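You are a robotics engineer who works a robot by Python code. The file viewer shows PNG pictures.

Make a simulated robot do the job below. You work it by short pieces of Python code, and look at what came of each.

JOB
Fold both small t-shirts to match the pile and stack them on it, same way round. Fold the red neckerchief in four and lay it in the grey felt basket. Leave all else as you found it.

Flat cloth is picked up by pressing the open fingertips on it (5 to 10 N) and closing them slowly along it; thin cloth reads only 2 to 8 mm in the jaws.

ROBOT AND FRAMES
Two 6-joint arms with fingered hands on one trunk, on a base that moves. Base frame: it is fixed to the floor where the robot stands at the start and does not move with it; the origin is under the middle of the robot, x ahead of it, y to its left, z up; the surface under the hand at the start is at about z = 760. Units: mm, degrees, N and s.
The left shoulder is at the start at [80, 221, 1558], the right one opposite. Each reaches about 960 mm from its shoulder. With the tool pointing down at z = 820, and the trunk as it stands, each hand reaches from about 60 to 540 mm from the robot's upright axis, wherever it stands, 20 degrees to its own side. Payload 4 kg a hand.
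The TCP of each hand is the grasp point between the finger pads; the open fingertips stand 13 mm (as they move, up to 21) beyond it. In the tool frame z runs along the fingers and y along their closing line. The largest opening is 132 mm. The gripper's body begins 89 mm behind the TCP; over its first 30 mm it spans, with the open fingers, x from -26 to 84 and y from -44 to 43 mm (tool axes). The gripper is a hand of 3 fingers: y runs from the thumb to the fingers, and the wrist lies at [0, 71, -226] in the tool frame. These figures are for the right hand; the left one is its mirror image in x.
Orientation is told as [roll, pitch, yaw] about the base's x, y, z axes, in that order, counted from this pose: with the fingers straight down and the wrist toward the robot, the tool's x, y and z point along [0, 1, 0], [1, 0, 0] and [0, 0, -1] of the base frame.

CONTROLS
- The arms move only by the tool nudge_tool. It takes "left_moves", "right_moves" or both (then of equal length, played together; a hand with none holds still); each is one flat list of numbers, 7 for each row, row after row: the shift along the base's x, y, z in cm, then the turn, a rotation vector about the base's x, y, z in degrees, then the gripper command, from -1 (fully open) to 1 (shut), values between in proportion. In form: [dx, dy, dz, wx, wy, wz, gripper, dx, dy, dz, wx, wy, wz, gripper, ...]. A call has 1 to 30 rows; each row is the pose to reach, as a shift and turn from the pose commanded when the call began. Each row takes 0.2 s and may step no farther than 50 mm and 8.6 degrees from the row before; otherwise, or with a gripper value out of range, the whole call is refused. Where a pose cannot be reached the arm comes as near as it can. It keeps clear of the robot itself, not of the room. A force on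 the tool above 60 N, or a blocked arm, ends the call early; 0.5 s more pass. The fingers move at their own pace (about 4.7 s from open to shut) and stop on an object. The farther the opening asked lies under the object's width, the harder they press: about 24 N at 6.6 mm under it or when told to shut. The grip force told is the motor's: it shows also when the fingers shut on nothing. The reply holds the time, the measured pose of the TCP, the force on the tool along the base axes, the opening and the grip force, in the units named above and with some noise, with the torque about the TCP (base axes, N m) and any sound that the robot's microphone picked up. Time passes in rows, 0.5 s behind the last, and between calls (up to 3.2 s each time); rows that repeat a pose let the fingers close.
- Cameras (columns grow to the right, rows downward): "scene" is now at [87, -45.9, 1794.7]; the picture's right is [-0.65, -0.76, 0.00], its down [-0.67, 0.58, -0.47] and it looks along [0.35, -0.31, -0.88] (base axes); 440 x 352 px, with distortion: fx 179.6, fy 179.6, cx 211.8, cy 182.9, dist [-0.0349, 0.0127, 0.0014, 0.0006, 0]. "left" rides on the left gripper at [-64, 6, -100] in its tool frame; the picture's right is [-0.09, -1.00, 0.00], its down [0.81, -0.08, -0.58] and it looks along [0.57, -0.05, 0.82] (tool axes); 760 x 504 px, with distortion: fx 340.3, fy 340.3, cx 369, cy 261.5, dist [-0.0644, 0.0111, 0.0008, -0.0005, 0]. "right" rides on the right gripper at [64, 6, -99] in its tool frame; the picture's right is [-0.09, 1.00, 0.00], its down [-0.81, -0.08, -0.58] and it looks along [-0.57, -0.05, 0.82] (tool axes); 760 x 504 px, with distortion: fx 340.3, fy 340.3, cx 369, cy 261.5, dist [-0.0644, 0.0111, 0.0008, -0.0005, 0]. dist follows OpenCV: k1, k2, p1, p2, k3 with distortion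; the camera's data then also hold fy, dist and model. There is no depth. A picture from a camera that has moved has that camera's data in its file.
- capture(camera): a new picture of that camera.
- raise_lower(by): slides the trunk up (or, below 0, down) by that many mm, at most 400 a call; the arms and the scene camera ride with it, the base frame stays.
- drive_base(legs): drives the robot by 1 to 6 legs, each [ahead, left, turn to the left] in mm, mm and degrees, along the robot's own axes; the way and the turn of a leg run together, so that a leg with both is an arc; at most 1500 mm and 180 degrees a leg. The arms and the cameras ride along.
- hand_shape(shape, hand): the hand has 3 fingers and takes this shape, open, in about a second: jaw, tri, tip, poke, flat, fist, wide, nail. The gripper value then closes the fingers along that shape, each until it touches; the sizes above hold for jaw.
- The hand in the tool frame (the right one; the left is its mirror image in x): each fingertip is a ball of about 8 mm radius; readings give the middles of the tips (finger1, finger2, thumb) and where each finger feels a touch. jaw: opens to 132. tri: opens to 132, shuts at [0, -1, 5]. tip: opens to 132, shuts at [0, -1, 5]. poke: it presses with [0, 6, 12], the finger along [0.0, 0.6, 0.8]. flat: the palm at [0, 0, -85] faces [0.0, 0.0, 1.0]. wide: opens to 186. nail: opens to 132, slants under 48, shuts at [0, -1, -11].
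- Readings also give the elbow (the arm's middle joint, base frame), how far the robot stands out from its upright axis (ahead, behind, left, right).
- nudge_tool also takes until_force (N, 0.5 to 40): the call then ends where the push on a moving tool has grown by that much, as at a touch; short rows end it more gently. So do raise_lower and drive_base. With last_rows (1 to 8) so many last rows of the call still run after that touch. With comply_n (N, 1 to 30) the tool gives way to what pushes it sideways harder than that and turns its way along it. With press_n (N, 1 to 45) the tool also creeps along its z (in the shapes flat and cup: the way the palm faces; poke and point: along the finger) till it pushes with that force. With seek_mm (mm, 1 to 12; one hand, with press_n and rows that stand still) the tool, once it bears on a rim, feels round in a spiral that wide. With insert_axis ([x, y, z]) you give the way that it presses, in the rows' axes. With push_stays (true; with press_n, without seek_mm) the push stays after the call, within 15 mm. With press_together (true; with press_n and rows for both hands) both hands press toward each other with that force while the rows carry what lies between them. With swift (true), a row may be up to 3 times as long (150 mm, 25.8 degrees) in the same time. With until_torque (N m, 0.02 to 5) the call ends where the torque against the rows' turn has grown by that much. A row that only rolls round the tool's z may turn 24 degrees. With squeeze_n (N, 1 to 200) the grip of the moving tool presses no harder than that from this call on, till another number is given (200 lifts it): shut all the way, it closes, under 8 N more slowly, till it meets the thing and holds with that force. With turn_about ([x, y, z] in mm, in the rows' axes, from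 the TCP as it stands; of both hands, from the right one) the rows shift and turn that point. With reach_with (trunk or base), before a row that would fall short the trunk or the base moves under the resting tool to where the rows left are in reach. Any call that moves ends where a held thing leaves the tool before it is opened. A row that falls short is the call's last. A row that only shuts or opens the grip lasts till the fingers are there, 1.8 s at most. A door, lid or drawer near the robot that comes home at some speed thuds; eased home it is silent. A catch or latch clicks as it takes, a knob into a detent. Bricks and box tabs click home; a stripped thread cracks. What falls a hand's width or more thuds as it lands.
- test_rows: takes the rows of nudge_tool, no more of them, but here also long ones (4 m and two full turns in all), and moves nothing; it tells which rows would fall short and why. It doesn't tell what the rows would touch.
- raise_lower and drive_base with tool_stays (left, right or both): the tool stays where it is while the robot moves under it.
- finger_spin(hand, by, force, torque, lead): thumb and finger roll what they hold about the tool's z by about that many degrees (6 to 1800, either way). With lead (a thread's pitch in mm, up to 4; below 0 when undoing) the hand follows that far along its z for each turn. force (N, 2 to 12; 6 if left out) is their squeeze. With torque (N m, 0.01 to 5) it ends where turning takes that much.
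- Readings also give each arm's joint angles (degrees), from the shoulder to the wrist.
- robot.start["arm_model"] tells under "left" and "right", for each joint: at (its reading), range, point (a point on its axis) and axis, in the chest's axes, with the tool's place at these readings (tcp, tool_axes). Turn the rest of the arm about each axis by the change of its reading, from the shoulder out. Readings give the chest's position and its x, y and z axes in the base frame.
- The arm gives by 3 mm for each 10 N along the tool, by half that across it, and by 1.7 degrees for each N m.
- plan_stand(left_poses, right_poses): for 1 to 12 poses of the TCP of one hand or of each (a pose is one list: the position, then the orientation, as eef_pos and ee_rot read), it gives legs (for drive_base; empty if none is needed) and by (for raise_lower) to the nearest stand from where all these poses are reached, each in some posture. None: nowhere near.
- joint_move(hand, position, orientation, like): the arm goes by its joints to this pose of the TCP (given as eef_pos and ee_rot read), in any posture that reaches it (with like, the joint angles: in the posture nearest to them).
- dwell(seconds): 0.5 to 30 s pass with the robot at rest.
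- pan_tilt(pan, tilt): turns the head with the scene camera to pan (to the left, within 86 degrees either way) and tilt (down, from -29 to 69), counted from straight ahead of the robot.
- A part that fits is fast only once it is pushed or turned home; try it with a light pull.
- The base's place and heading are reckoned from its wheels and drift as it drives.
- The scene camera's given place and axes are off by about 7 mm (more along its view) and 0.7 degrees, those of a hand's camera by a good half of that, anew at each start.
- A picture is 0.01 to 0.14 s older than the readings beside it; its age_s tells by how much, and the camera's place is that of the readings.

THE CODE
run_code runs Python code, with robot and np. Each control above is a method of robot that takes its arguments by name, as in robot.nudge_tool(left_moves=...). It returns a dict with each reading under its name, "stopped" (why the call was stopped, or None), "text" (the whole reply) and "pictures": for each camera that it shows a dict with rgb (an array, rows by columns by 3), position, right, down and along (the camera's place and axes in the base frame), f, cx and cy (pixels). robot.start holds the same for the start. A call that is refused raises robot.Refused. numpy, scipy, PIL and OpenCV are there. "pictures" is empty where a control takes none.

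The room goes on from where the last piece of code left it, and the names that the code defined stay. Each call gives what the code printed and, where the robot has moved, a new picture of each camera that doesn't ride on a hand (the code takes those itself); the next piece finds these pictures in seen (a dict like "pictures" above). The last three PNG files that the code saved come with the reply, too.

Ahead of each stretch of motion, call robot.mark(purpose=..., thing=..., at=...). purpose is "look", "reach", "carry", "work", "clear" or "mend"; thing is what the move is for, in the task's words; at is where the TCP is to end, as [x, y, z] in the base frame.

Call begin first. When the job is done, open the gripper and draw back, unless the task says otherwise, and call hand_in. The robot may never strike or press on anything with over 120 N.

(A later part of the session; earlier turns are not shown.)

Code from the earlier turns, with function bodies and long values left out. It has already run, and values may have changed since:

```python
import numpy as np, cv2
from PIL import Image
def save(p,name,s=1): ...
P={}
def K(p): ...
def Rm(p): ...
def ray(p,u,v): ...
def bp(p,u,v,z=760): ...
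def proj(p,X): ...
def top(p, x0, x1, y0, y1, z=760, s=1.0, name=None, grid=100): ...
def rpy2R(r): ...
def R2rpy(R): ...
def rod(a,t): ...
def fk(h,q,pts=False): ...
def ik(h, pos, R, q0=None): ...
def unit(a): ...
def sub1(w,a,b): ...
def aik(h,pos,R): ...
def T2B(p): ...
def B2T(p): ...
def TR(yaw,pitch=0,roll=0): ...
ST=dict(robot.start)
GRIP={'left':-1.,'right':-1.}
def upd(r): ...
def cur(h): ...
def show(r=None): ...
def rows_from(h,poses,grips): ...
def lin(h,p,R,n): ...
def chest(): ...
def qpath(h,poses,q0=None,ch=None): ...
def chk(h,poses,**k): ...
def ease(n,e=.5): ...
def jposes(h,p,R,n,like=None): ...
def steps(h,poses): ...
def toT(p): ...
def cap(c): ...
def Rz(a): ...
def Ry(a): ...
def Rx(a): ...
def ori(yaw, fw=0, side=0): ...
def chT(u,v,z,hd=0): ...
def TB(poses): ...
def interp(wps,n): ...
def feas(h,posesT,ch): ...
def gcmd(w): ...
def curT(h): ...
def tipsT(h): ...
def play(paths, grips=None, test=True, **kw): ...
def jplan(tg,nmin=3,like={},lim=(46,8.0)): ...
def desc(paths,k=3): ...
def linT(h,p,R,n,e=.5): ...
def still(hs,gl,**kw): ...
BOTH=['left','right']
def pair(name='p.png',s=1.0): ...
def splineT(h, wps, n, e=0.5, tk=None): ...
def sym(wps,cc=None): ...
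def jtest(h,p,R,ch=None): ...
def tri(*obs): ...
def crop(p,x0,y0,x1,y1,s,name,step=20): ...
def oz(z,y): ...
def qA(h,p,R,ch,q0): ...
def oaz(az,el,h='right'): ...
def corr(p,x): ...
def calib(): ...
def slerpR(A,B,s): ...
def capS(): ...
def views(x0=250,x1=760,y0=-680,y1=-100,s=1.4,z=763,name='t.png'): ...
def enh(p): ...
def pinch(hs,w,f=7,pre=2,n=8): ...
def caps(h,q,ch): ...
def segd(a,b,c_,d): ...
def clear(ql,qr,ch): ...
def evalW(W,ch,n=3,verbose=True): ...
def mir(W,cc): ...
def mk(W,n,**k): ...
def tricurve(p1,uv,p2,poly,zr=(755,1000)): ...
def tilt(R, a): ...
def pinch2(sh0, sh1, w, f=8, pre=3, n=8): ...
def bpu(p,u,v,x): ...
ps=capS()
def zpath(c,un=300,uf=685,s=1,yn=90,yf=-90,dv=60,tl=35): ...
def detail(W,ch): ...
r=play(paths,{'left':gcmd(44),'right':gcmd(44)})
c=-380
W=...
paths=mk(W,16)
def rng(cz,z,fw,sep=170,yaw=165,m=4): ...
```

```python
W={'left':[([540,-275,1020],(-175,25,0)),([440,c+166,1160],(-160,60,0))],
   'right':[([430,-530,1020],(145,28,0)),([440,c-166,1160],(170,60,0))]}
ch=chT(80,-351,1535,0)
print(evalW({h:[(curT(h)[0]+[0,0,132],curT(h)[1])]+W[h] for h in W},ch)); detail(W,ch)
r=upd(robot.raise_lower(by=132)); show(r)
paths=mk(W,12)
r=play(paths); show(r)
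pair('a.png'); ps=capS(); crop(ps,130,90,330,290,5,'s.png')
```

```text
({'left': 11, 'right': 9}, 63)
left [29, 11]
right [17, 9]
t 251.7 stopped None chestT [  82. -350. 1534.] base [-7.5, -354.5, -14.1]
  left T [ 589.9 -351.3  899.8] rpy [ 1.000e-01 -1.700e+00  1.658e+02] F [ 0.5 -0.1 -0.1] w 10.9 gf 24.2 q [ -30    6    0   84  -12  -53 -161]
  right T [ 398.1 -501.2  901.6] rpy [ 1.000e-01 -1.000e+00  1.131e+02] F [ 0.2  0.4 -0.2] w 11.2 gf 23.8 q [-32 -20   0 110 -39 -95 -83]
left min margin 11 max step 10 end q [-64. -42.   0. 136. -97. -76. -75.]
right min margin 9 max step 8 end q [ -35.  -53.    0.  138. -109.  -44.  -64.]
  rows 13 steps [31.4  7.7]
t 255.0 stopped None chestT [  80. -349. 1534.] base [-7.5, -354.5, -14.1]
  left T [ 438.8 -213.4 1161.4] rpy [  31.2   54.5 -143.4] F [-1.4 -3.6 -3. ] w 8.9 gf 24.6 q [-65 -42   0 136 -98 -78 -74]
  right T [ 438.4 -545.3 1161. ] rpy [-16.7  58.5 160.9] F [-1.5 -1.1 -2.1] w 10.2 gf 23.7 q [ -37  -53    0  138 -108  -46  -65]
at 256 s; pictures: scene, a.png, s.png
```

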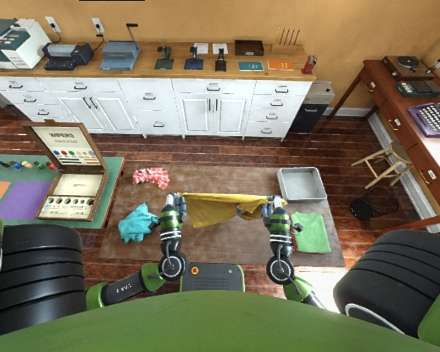

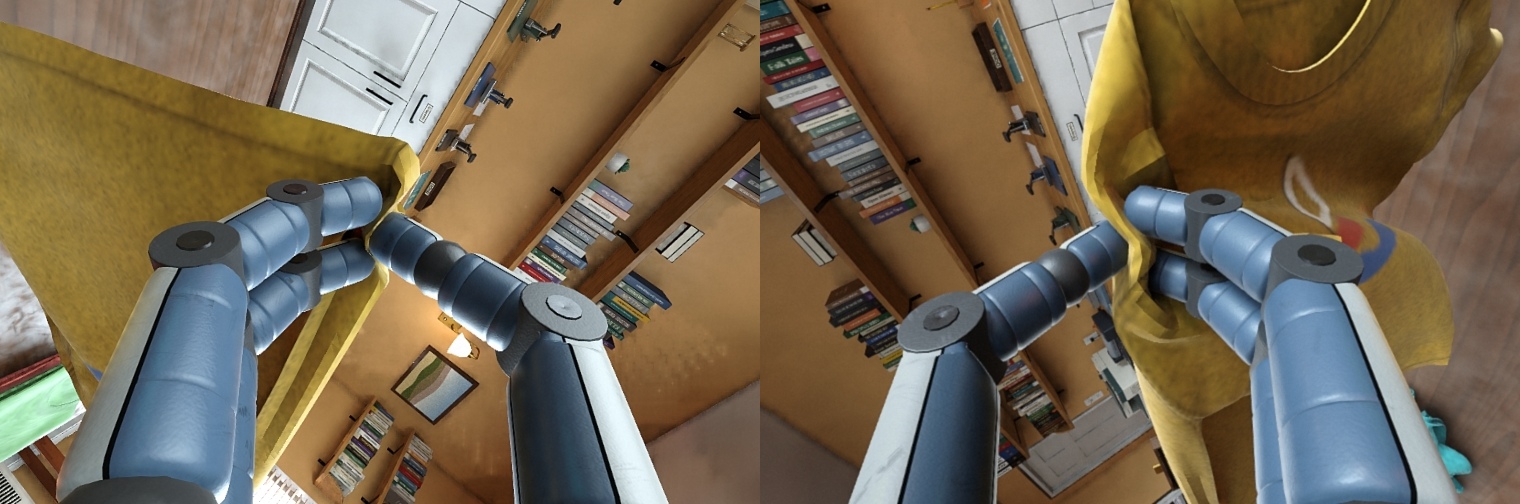

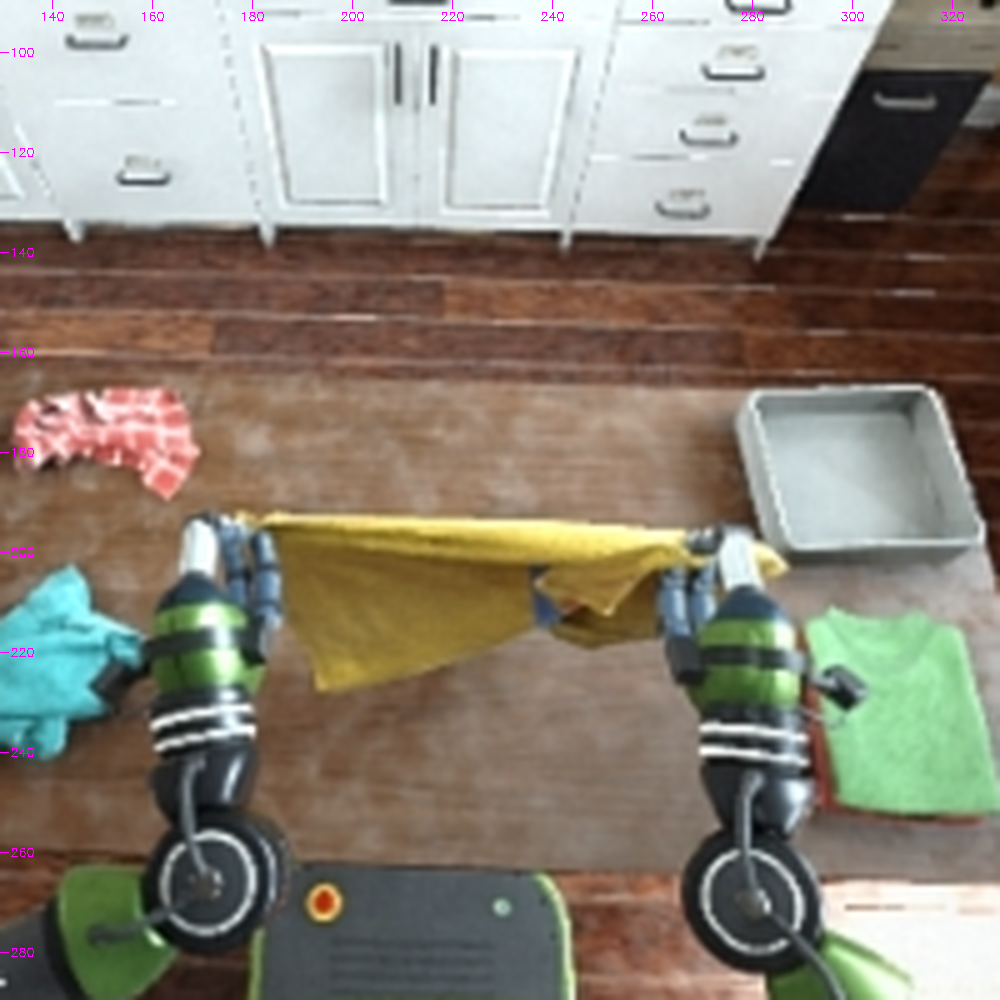

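```python
c=-380; hs=163
def two(wps,yl,yr,cc=None,hs_=None):
    cc=c if cc is None else cc; h_=hs if hs_ is None else hs_
    f=lambda y,i:(y[i] if not np.isscalar(y) else y)
    return {'left':[([p[0],cc+h_,p[1]],(f(yl,i),p[2],0)) for i,p in enumerate(wps)],'right':[([p[0],cc-h_,p[1]],(f(yr,i),p[2],0)) for i,p in enumerate(wps)]}
W=two([(405,1150,60),(445,1050,50),(560,925,35),(665,830,22),(722,790,15)],[-162,-165,-170,-175,-178],[170,170,170,172,172])
print(evalW(W,chest())); detail(W,chest())
robot.mark(purpose='carry',thing='yellow t-shirt (lay it flat, face up)',at=T2B([722,c-hs,790]).tolist())
paths=mk(W,20)
r=play(paths); show(r)
pair('a.png'); ps=capS(); top(ps,230,850,-750,-50,z=765,s=1.5,name='b.png',grid=50)
```

```text
({'left': 13, 'right': 10}, 180)
left [13, 25, 47, 62, 33]
right [10, 19, 43, 48, 37]
left min margin 12 max step 10 end q [-12.  23.   0.  35. -73. -11. -99.]
right min margin 9 max step 14 end q [  -4.   20.    0.   39.  -61.  -10. -110.]
  rows 20 steps [33.8  3.3]
t 261.1 stopped None chestT [  85. -350. 1534.] base [-7.5, -354.5, -14.1]
  left T [ 724.1 -217.6  788.2] rpy [   0.4   15.  -178.1] F [-0.7 -1.8 -0.5] w 8.2 gf 24.4 q [ -12   21    0   37  -69  -12 -103]
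  right T [ 723.8 -543.7  788.3] rpy [ -1.9  14.9 171.5] F [-0.6  0.   0.4] w 9.6 gf 24.1 q [  -5   19    0   42  -59  -11 -113]
at 261 s; pictures: scene, a.png, b.png
```

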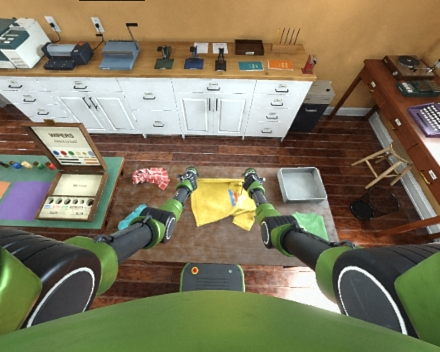

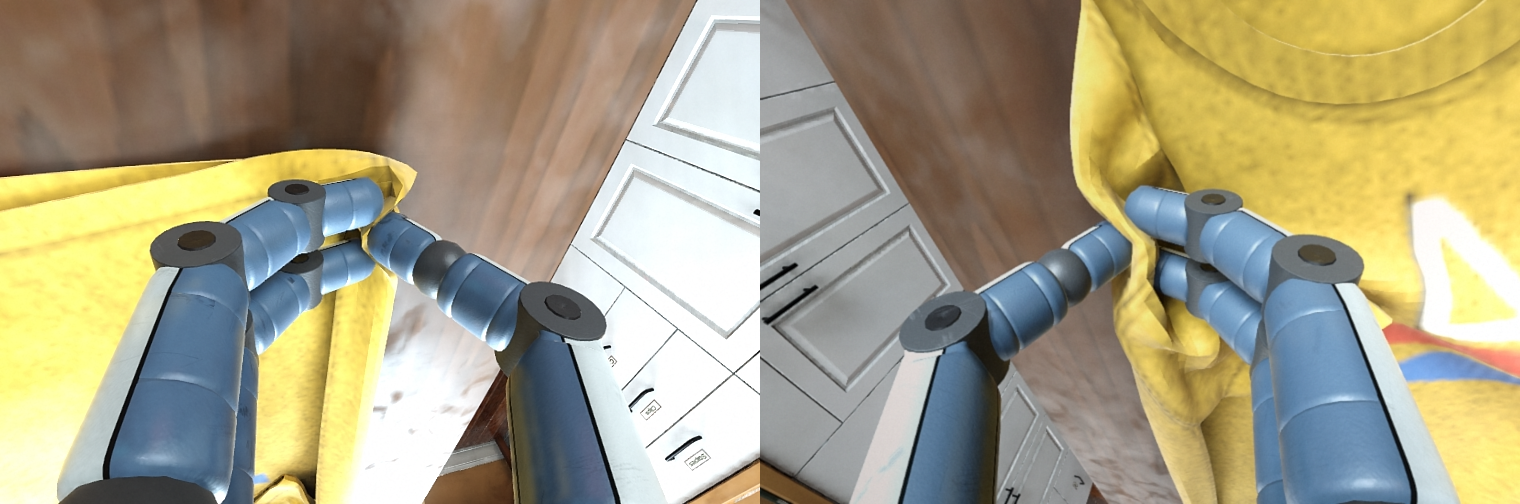

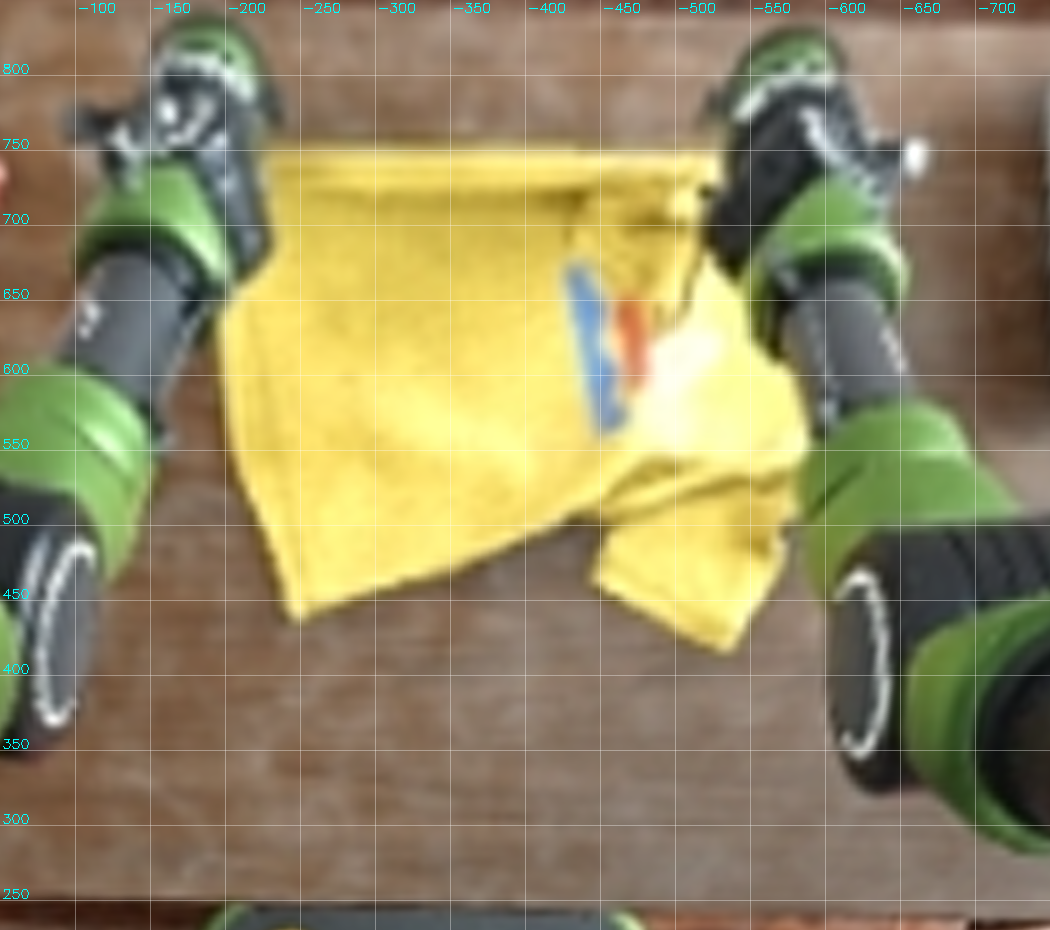

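```python
def avgS(n=6):
    ims=[capS() for _ in range(n)]; p=dict(ims[-1]); p['rgb']=np.mean([q['rgb'].astype(float) for q in ims],0).round().astype(np.uint8); P['scene']=p; return p
ps=avgS(); crop(ps,180,165,275,240,11,'s.png')
for yl in [-150,-170]:
  for p in [[480,-490,777],[430,-490,777]]:
    print(yl,p,evalW({'left':[(p,(yl,0,0))]*2,'right':[(curT('right')[0],curT('right')[1])]*2},chest()))
```

```text
-150 [480, -490, 777] ({'left': 27, 'right': 38}, -14)
-150 [430, -490, 777] ({'left': 40, 'right': 38}, -1)
-170 [480, -490, 777] ({'left': 40, 'right': 38}, -1)
-170 [430, -490, 777] ({'left': 45, 'right': 38}, 9)
at 261 s; pictures: s.png
```

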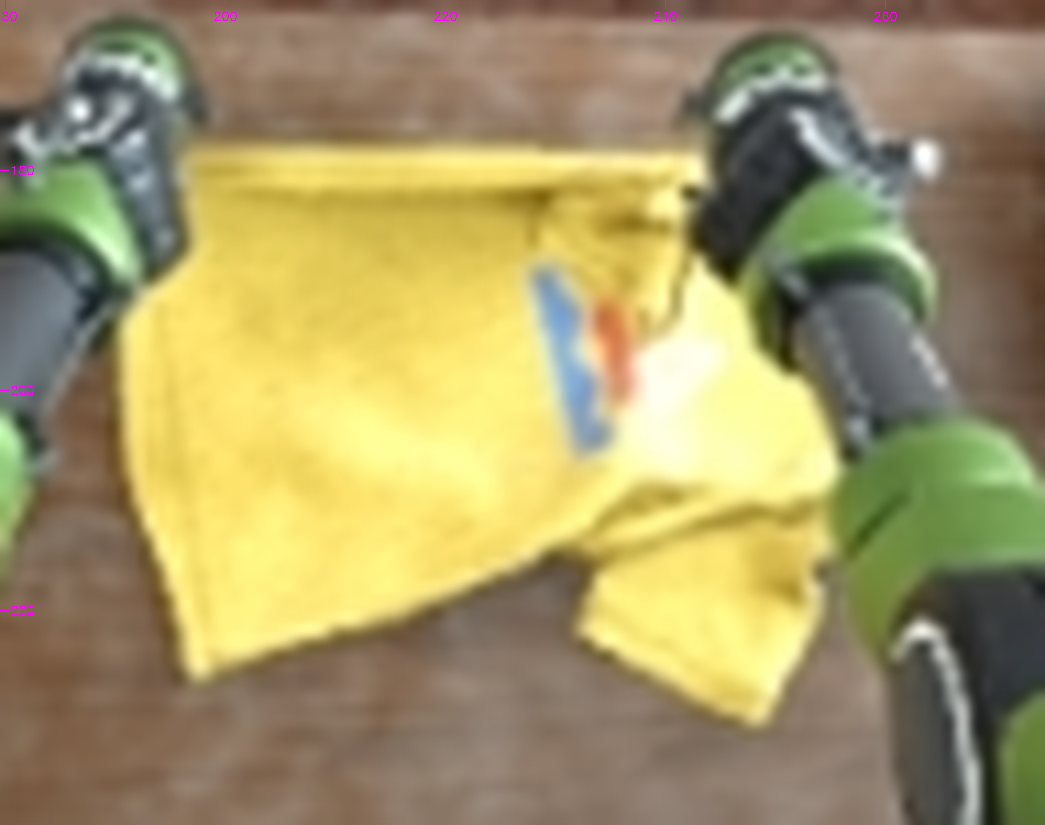

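```python
robot.mark(purpose='mend',thing='yellow t-shirt (draw the pleat out)',at=T2B([803,c-hs,788]).tolist())
W=two([(700,890,20),(705,975,25),(765,905,22),(803,788,17)],-176,171)
ch=chT(80,-351,1425,0); print(evalW(W,ch)); detail(W,ch)
r=upd(robot.raise_lower(by=-110,tool_stays='both')); show(r)
paths=mk(W,13)
r=play(paths); show(r)
pair('a.png'); ps=avgS(); top(ps,230,880,-750,-50,z=765,s=1.5,name='b.png',grid=50)
```

```text
({'left': 14, 'right': 11}, 158)
left [17, 14, 16, 29]
right [14, 11, 14, 25]
t 263.5 stopped None chestT [  84. -350. 1425.] base [-7.5, -354.5, -14.1]
  left T [ 723.4 -217.7  789.8] rpy [   0.3   15.1 -178.1] F [-0.6 -2.1 -0.2] w 8.2 gf 24.1 q [ -12   11    0   73  -22  -31 -153]
  right T [ 723.5 -543.4  790.1] rpy [ -1.9  14.9 171.5] F [-0.7 -0.1 -0.4] w 9.6 gf 23.6 q [  -5    9    0   75  -19  -31 -155]
left min margin 14 max step 11 end q [ -11.   26.    0.   50.  -31.  -22. -142.]
right min margin 11 max step 11 end q [  -4.   24.    0.   53.  -25.  -22. -147.]
  rows 14 steps [44.8  2.5]
t 266.9 stopped None chestT [  85. -350. 1425.] base [-7.5, -354.5, -14.1]
  left T [ 803.1 -217.3  787.5] rpy [   1.4   17.  -175.8] F [-0.7 -1.9 -0.1] w 8.2 gf 23.7 q [ -11   25    0   52  -30  -23 -143]
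  right T [ 803.6 -542.9  787.5] rpy [ -2.7  17.  170.5] F [-0.7  0.1  0.2] w 9.6 gf 24.1 q [  -4   23    0   55  -25  -23 -147]
at 269 s; pictures: scene, a.png, b.png
```

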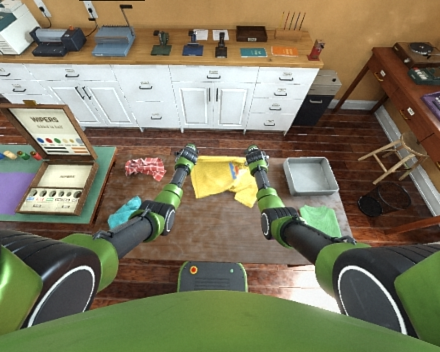

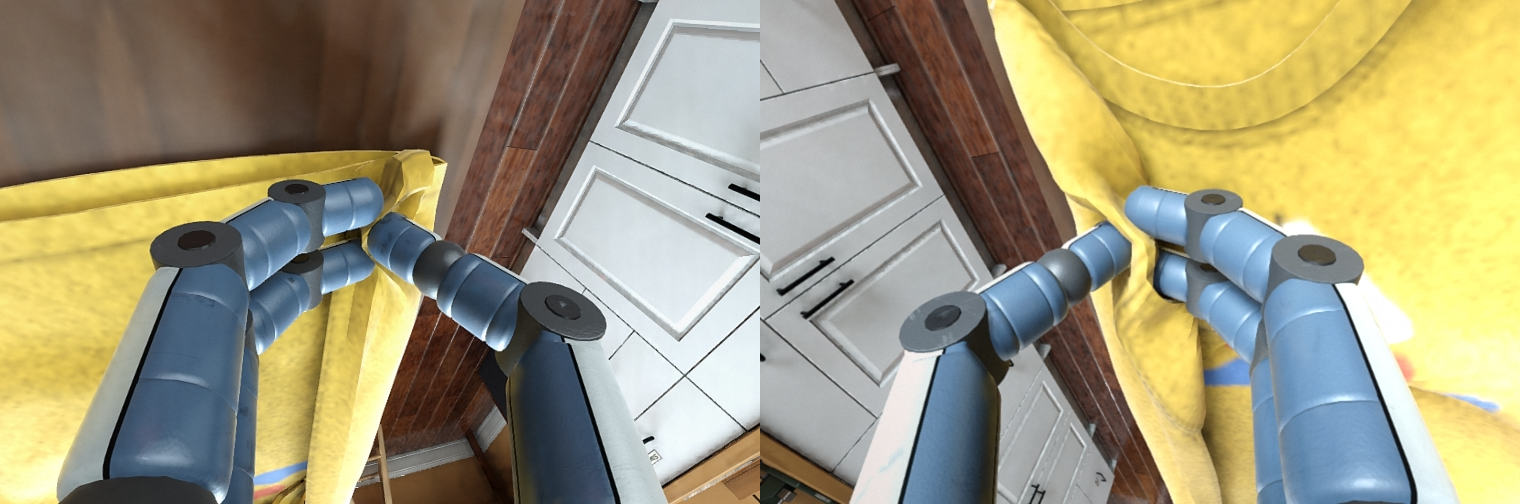

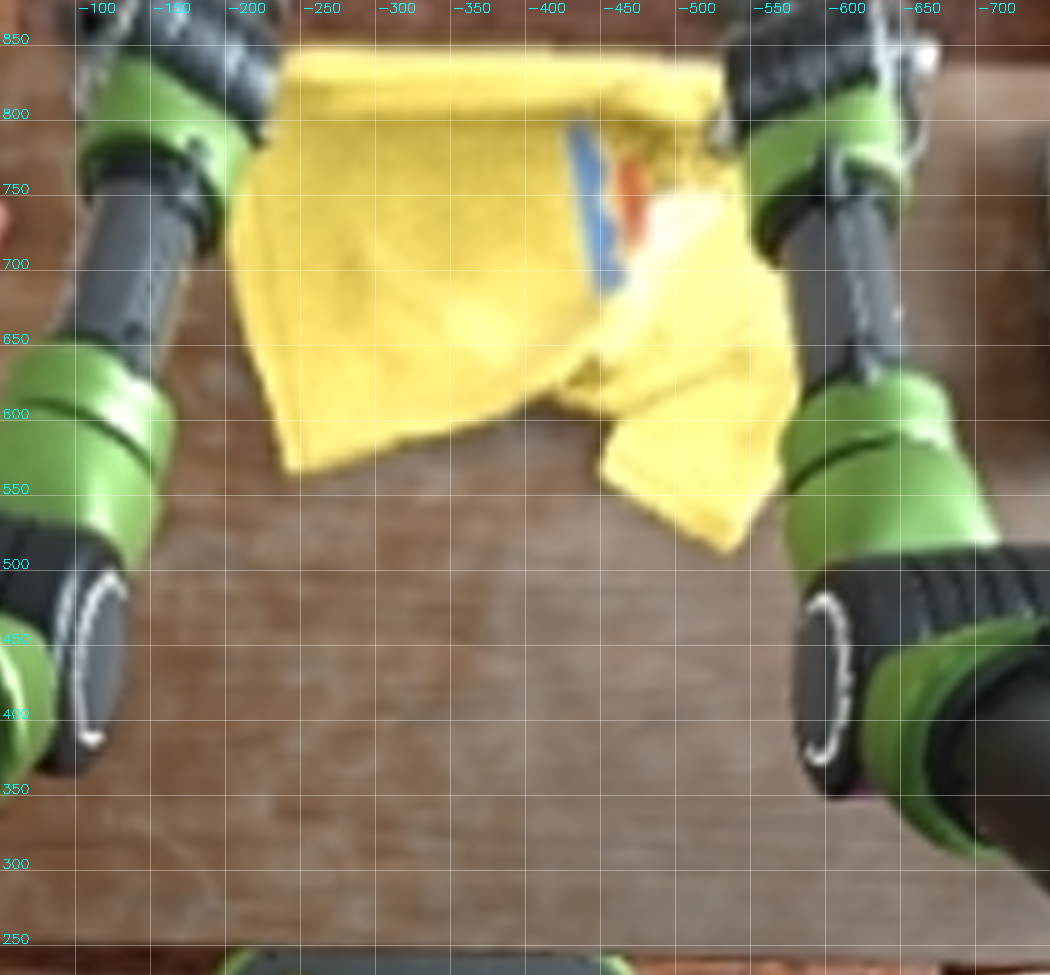

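```python
robot.mark(purpose='reach',thing='yellow t-shirt (near fold line at hem and shoulder)',at=T2B([675,-550,850]).tolist())
r=still(BOTH,[gcmd(18),gcmd(32),gcmd(44)])
W={'left':[([790,-217,840],(-174,14,0)),([720,-225,865],(-169,6,0)),([650,-240,850],(-165,0,0))],
   'right':[([792,-543,840],(171,14,0)),([735,-545,865],(173,6,0)),([675,-548,850],(175,0,0))]}
print(evalW(W,chest()))
paths=mk(W,8)
r=play(paths); show(r)
pair('a.png'); views(480,880,-640,-160,1.65,765,name='t2.png')
```

```text
({'left': 20, 'right': 2}, 134)
left min margin 20 max step 8 end q [ -17.    9.    0.   89.  -22.  -65. -145.]
right min margin 2 max step 7 end q [  -3.   10.    0.   89.   -6.  -59. -170.]
  rows 8 steps [31.9  3.9]
t 273.9 stopped None chestT [  84. -350. 1425.] base [-7.5, -354.5, -14.1]
  left T [ 650.5 -239.8  849.8] rpy [  -0.2   -0.3 -165.2] F [0.4 0.4 0.5] w 42.9 gf 0.1 q [ -17    9    0   90  -22  -65 -145]
  right T [ 675.1 -548.8  850.4] rpy [ -0.3  -0.2 175.2] F [ 0.6 -0.2  0. ] w 42.6 gf 0.0 q [  -3    9    0   90   -6  -60 -170]
at 274 s; pictures: scene, a.png, t2.png
```

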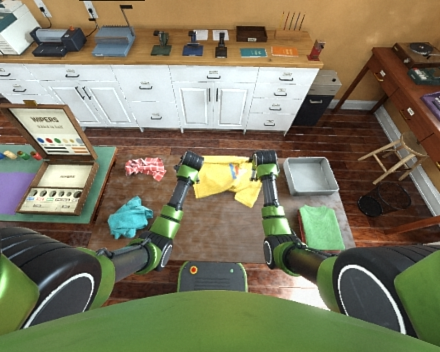

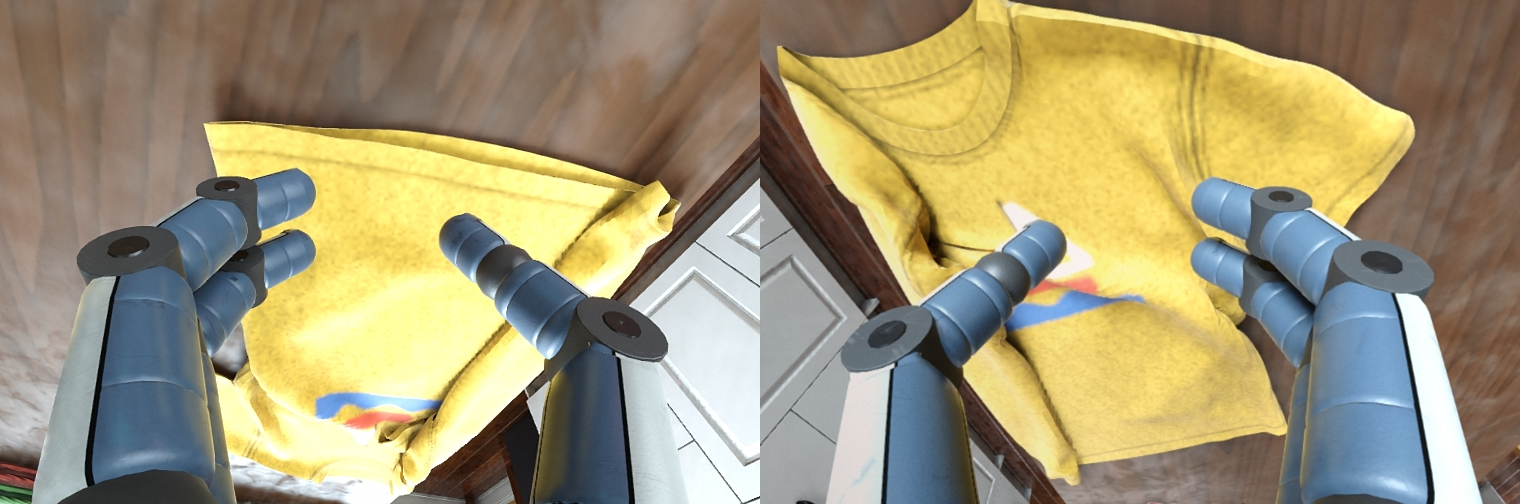

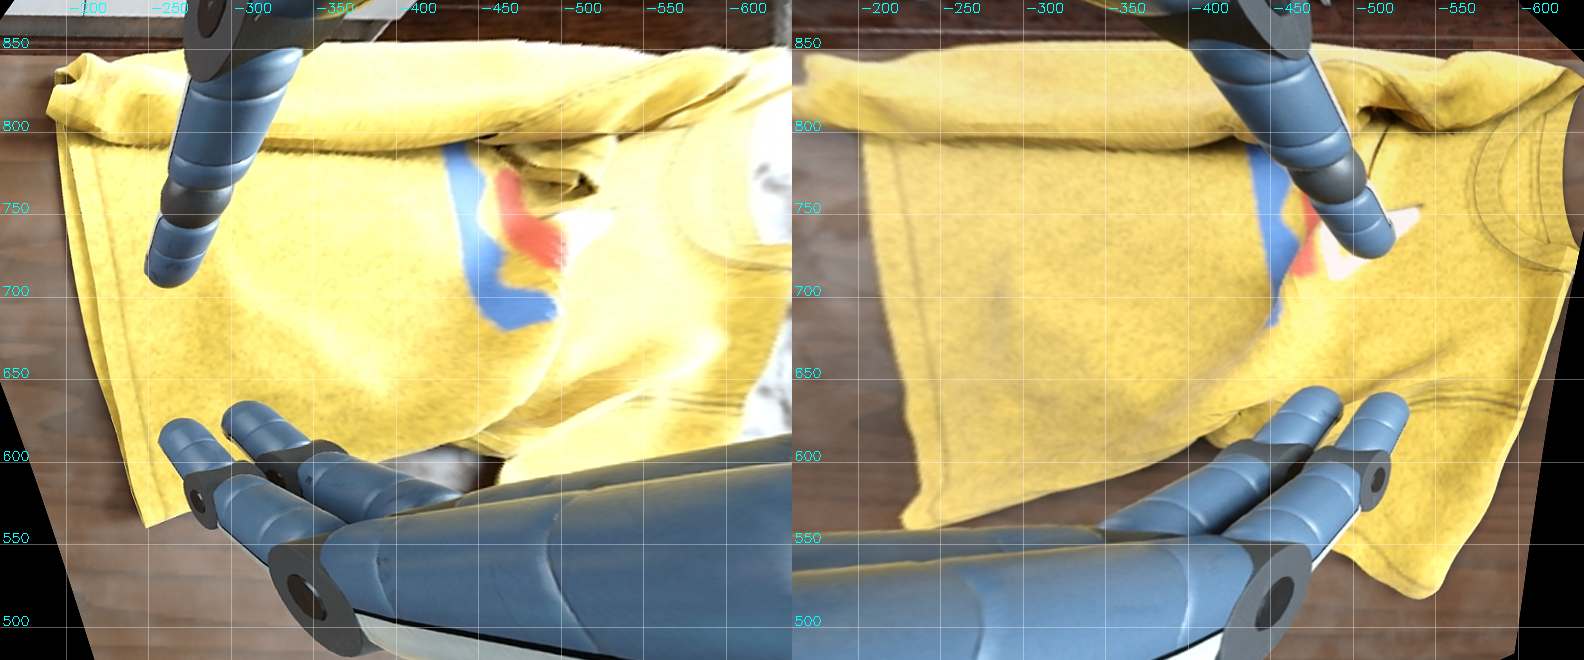

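```python
RL=tilt(ori(-168),1.5); RR=tilt(ori(173),1.5)
print(jtest('left',[648,-251,777],RL),jtest('right',[692,-588,777],RR))
robot.mark(purpose='reach',thing='yellow t-shirt (near fold line at hem and shoulder)',at=T2B([692,-588,777]).tolist())
paths={'left':linT('left',[648,-251,784],RL,5),'right':linT('right',[692,-588,785],RR,5)}
r=play(paths,{'left':gcmd(44),'right':gcmd(44)}); show(r)
def marktips(h,z=764):
    p=cap(h); im=p['rgb'].copy()
    for t in tipsT(h):
        uv=proj(p,np.array([t[0],t[1],z])); cv2.circle(im,(int(uv[0]),int(uv[1])),5,(255,0,0),1)
    return im
def pairT(name='a.png',z=764): Image.fromarray(np.hstack([marktips('left',z),marktips('right',z)])).save(name)
pairT()
```

```text
[([-18, 11, 0, 75, -23, -54, -142], 30), ([-18, 11, 0, 75, 157, 54, 38], 7)] [([2, 14, 0, 71, -5, -47, -172], 0), ([2, 14, 0, 71, 175, 47, 8], -11)]
t 275.6 stopped None chestT [  84. -350. 1425.] base [-7.5, -354.5, -14.1]
  left T [ 647.7 -250.9  784.1] rpy [   0.    -1.4 -167.8] F [0.  0.  0.8] w 42.9 gf 0.1 q [ -18   10    0   78  -22  -55 -142]
  right T [ 691.3 -588.1  785.4] rpy [ 1.000e-01 -1.400e+00  1.731e+02] F [-0.2  0.3  0.3] w 42.6 gf 0.1 q [   1   13    0   74   -5  -49 -172]
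at 276 s; pictures: scene, a.png
```

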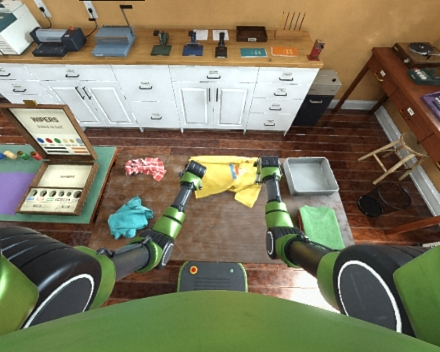

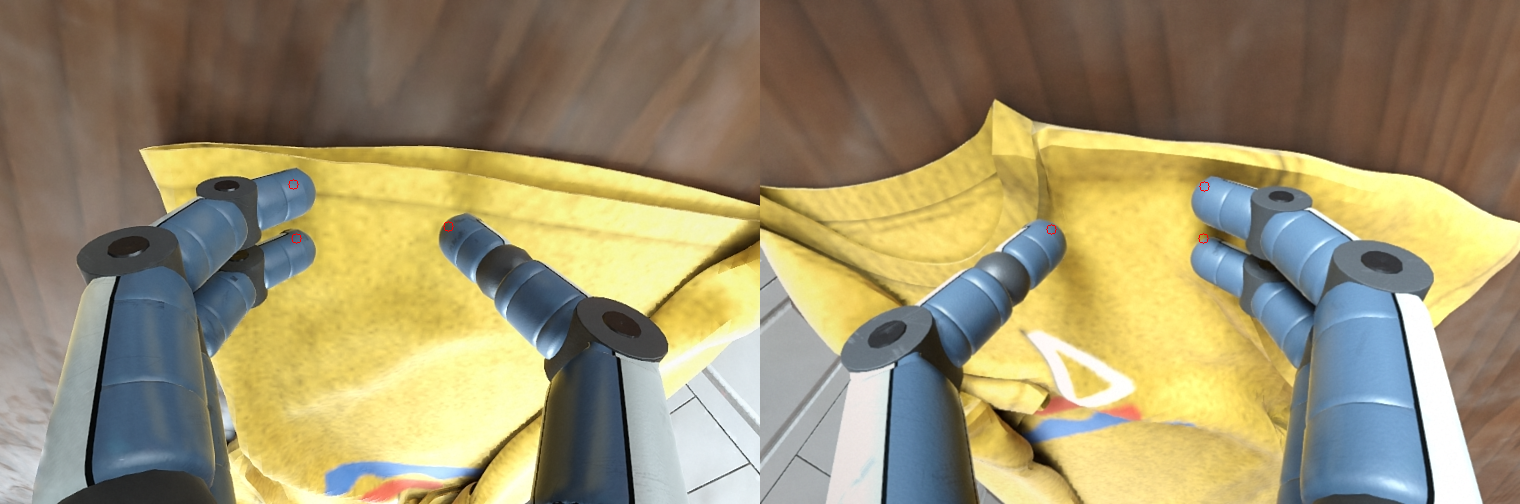

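```python
def pinch3(sh0,w,f=8,pre=4,n=8,yaw={},sh1={}):
    args={}
    for h in sh0:
        rows=[]; ro=[0,0,yaw.get(h,0)]
        for i in range(pre): rows+=list(T2B(sh0[h])/10)+ro+[gcmd(w)]
        for s in list(np.arange(1,n+1)/n)+[1]: rows+=list(T2B(np.array(sh0[h])+np.array(sh1.get(h,[0,0,0]))*s)/10)+ro+[gcmd(w*(1-s))]
        args[h+'_moves']=[float(x) for x in rows]; GRIP[h]=1.
    r=upd(robot.nudge_tool(**args,press_n=f)); show(r)
    for h in sh0: print(h,ST[h+'_fingertips'])
pinch3({'left':[0,0,0],'right':[0,-3,0]},44,yaw={'right':-2.5})
pair('a.png')
```

```text
t 280.5 stopped None chestT [  81. -350. 1425.] base [-7.5, -354.5, -14.1]
  left T [ 647.6 -251.8  773. ] rpy [ 1.000e-01 -1.300e+00 -1.678e+02] F [-1.4  0.8  8.4] w 10.9 gf 24.0 q [ -18   11    0   75  -23  -53 -141]
  right T [ 691.4 -590.8  773.3] rpy [ 1.000e-01 -1.300e+00  1.705e+02] F [-1.4  0.2  7.9] w 11.2 gf 23.8 q [   1   14    0   71   -7  -46 -168]
left [[-12.0, 9.4, 2.6], [11.9, 9.3, 3.9], [-0.1, -7.1, 1.1]]
right [[11.9, 9.2, 3.0], [-12.6, 9.2, 2.9], [0.1, -7.4, -0.1]]
at 281 s; pictures: scene, a.png
```

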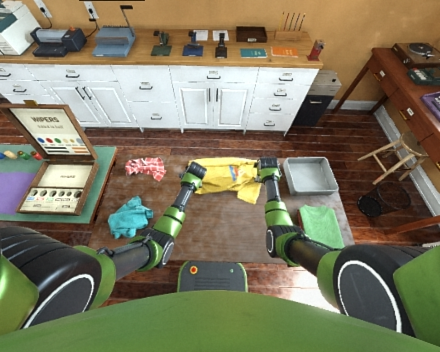

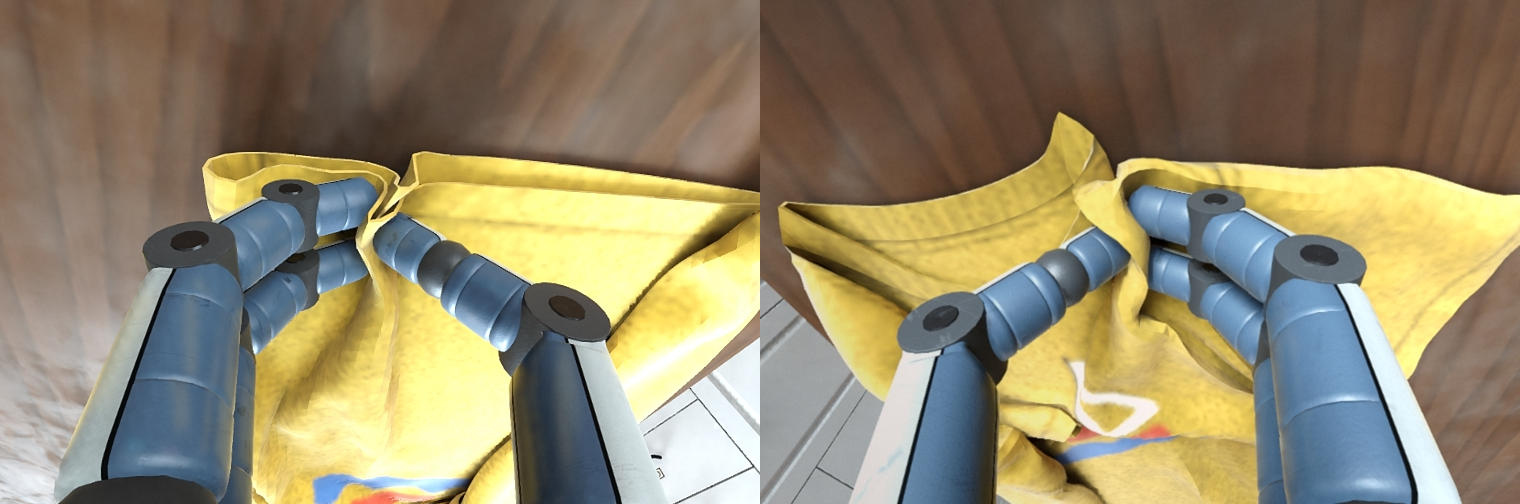

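```python
c=-410; hs=187
robot.mark(purpose='work',thing='yellow t-shirt (lift it by the crease to fold one side back)',at=T2B([400,c-hs,1140]).tolist())
W={'left':[([580,-232,1030],(-172,20,0)),([400,c+hs,1145],(-175,58,0))],
   'right':[([595,-595,1030],(169,20,0)),([400,c-hs,1145],(173,58,0))]}
ch=chT(80,-351,1535,0)
print(evalW({h:[(curT(h)[0]+[0,0,110],curT(h)[1])]+W[h] for h in W},ch)); detail(W,ch)
r=upd(robot.raise_lower(by=110)); show(r)
paths=mk(W,12)
r=play(paths); show(r)
pair('a.png'); ps=avgS(); crop(ps,150,150,320,290,6,'s.png')
```

```text
({'left': 12, 'right': -50}, 99)
left [29, 12]
right [4, -50]
t 282.4 stopped None chestT [  84. -350. 1535.] base [-7.5, -354.5, -14.1]
  left T [ 647.3 -251.4  879. ] rpy [   0.    -1.4 -167.8] F [-0.1 -0.2 -0.5] w 9.2 gf 24.4 q [ -18   10    0   75  -23  -53 -141]
  right T [ 691.  -591.1  879. ] rpy [ 1.000e-01 -1.400e+00  1.705e+02] F [ 0.3  0.1 -1. ] w 10.6 gf 23.7 q [   1   14    0   70   -7  -46 -168]
left min margin 10 max step 15 end q [-83. -45.   0. 135. -98. -86. -85.]
right min margin -8 max step 168 end q [  60.  -60.    0.  138.  -73.   58. -103.]
  rows 12 steps [40.3  6.3]
Traceback (most recent call last):
  File "code105", line 9, in <module>
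    r=play(paths); show(r)
  File "code11", line 15, in play
    if 'every row is in reach' not in t: raise RuntimeError(t)
                                         ^^^^^^^^^^^^^^^^^^^^^
RuntimeError: right hand would fall short: row 10, 11, 12 (row 10: joint 6 at its end (1 is at the shoulder); short by 22.0 mm and 4.0 degrees; the last pose is in reach with the trunk moved by -650.0 mm; with reach_with the robot looks for a place from which the rows are in reach)
left fingertips at the last pose, as now bent (base frame): [[332.0, -304.0, 1137.0], [327.0, -328.0, 1139.0], [335.0, -316.0, 1151.0]]
right fingertips at the last pose, as now bent (base frame): [[233.0, -687.0, 1136.0], [240.0, -665.0, 1138.0], [241.0, -679.0, 1151.0]]
at 283 s; pictures: scene
```

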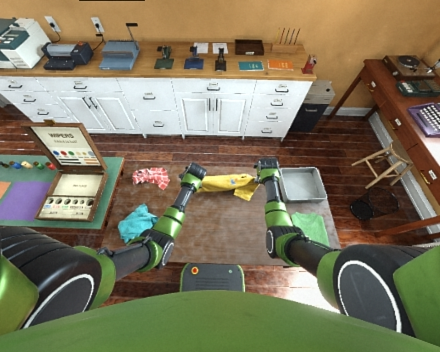

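```python
for cc,yl,yr,u0,fw0 in [(-365,-170,168,400,58),(-365,-168,165,410,55),(-355,-170,170,410,55),(-365,-172,170,430,50)]:
    c=cc
    W={'left':[([585,-215,1020],(-170,20,0)),([u0,c+hs,1140],(yl,fw0,0))],
       'right':[([600,-572,1020],(168,20,0)),([u0,c-hs,1140],(yr,fw0,0))]}
    print(cc,yl,yr,u0,fw0); paths=mk(W,12)
```

```text
-365 -170 168 400 58
left min margin 10 max step 18 end q [-78. -52.   0. 136. -98. -85. -75.]
right min margin 4 max step 30 end q [-70. -57.   0. 137. -99. -80. -68.]
  rows 12 steps [40.   6.3]
-365 -168 165 410 55
left min margin 9 max step 16 end q [-67. -51.   0. 138. -95. -75. -75.]
right min margin 4 max step 26 end q [-54. -56.   0. 139. -98. -65. -68.]
  rows 12 steps [39.3  5.9]
-355 -170 170 410 55
left min margin 8 max step 16 end q [-63. -53.   0. 138. -97. -70. -75.]
right min margin 4 max step 25 end q [-58. -56.   0. 139. -98. -65. -72.]
  rows 12 steps [39.4  5.9]
-365 -172 170 430 50
left min margin 6 max step 13 end q [-48. -50.   0. 141. -89. -53. -85.]
right min margin 4 max step 21 end q [-30. -54.   0. 142. -92. -36. -79.]
  rows 12 steps [37.9  5.4]
at 283 s; pictures: none, as the robot has not moved
```

```python
c=-365
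W={'left':[([585,-215,1020],(-170,20,0)),([412,c+hs,1142],(-168,55,0))],
   'right':[([600,-572,1020],(167,20,0)),([412,c-hs,1142],(165,55,0))]}
robot.mark(purpose='work',thing='yellow t-shirt (lift it by the crease to fold one side back)',at=T2B([412,c-hs,1142]).tolist())
paths=mk(W,14)
r=play(paths); show(r)
pair('a.png'); ps=avgS(); crop(ps,140,150,310,290,6,'s.png')
```

```text
left min margin 8 max step 14 end q [-66. -51.   0. 138. -95. -74. -76.]
right min margin 4 max step 22 end q [-52. -56.   0. 139. -98. -63. -68.]
  rows 14 steps [33.7  5.1]
t 286.2 stopped None chestT [  82. -350. 1535.] base [-7.3, -354.6, -14.1]
  left T [ 411.9 -178.4 1143.2] rpy [  16.6   53.3 -159.8] F [-1.  -2.3 -2.7] w 8.2 gf 24.1 q [-67 -52   0 138 -95 -75 -76]
  right T [ 411.8 -551.7 1143.3] rpy [-20.3  52.  154.8] F [-1.1 -2.4 -1.3] w 9.6 gf 24.3 q [-55 -56   0 140 -97 -66 -69]
at 288 s; pictures: scene, a.png, s.png
```

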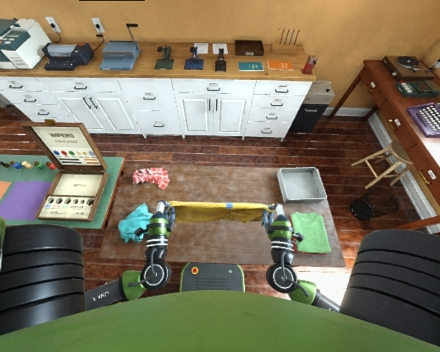

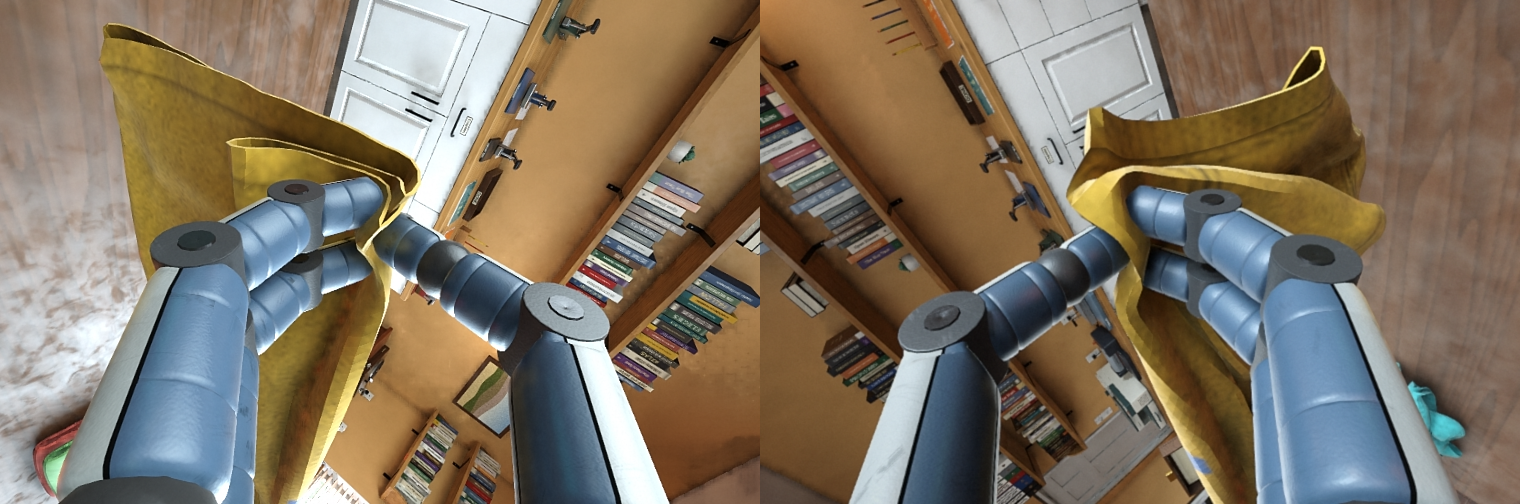

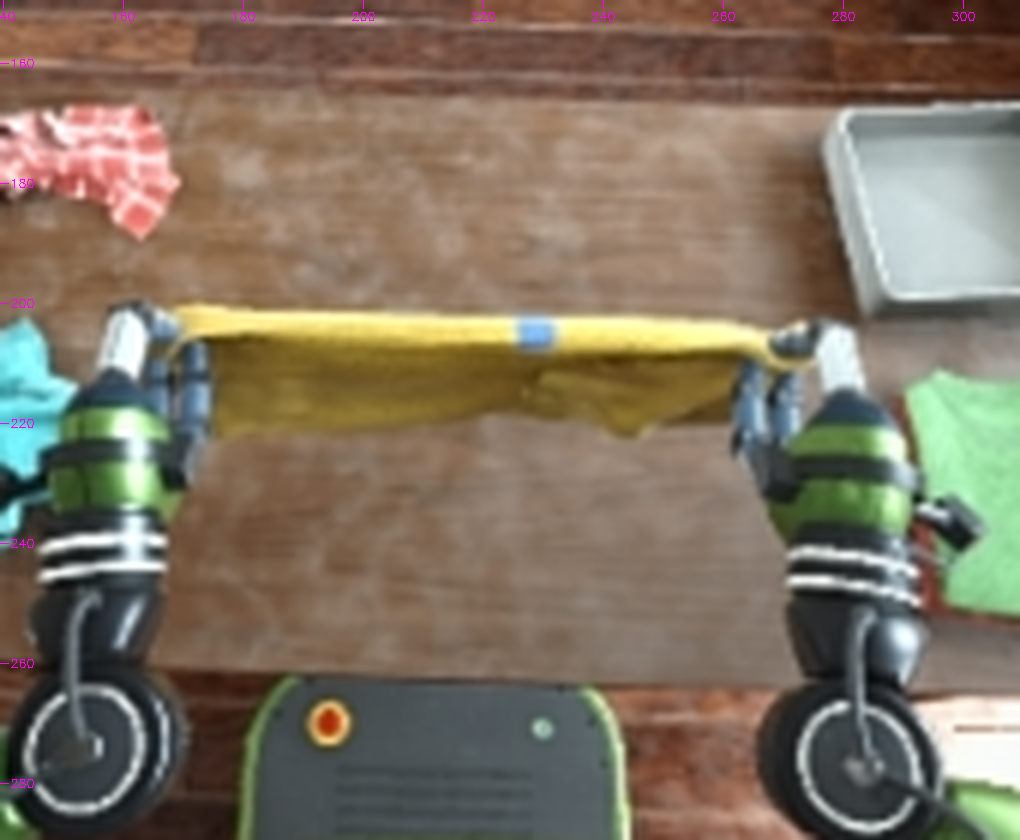

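```python
W=two([(470,1097,50),(560,1015,42),(655,927,35)],[-169,-171,-173],[166,168,170])
robot.mark(purpose='work',thing='yellow t-shirt (lay the other side flap on the table)',at=T2B([655,c-hs,927]).tolist())
paths=mk(W,13)
r=play(paths); show(r)
pair('a.png'); ps=avgS(); top(ps,300,800,-680,-80,z=765,s=1.8,name='b.png',grid=50)
```

```text
left min margin 10 max step 12 end q [ -11.   -8.    0.   90.  -64.  -17. -109.]
right min margin 9 max step 16 end q [  -5.   -9.    0.   91.  -58.  -14. -113.]
  rows 13 steps [31.1  2.1]
t 291.5 stopped None chestT [  82. -350. 1535.] base [-7.5, -354.5, -14.1]
  left T [ 654.6 -177.2  926.8] rpy [   5.    34.7 -171.5] F [-0.7 -2.9 -2. ] w 7.9 gf 24.2 q [ -11   -9    0   91  -64  -16 -109]
  right T [ 654.8 -551.6  926.6] rpy [ -6.8  34.9 167.7] F [-1.8 -1.3 -0.7] w 9.6 gf 24.0 q [  -6  -10    0   91  -62  -14 -109]
at 292 s; pictures: scene, a.png, b.png
```

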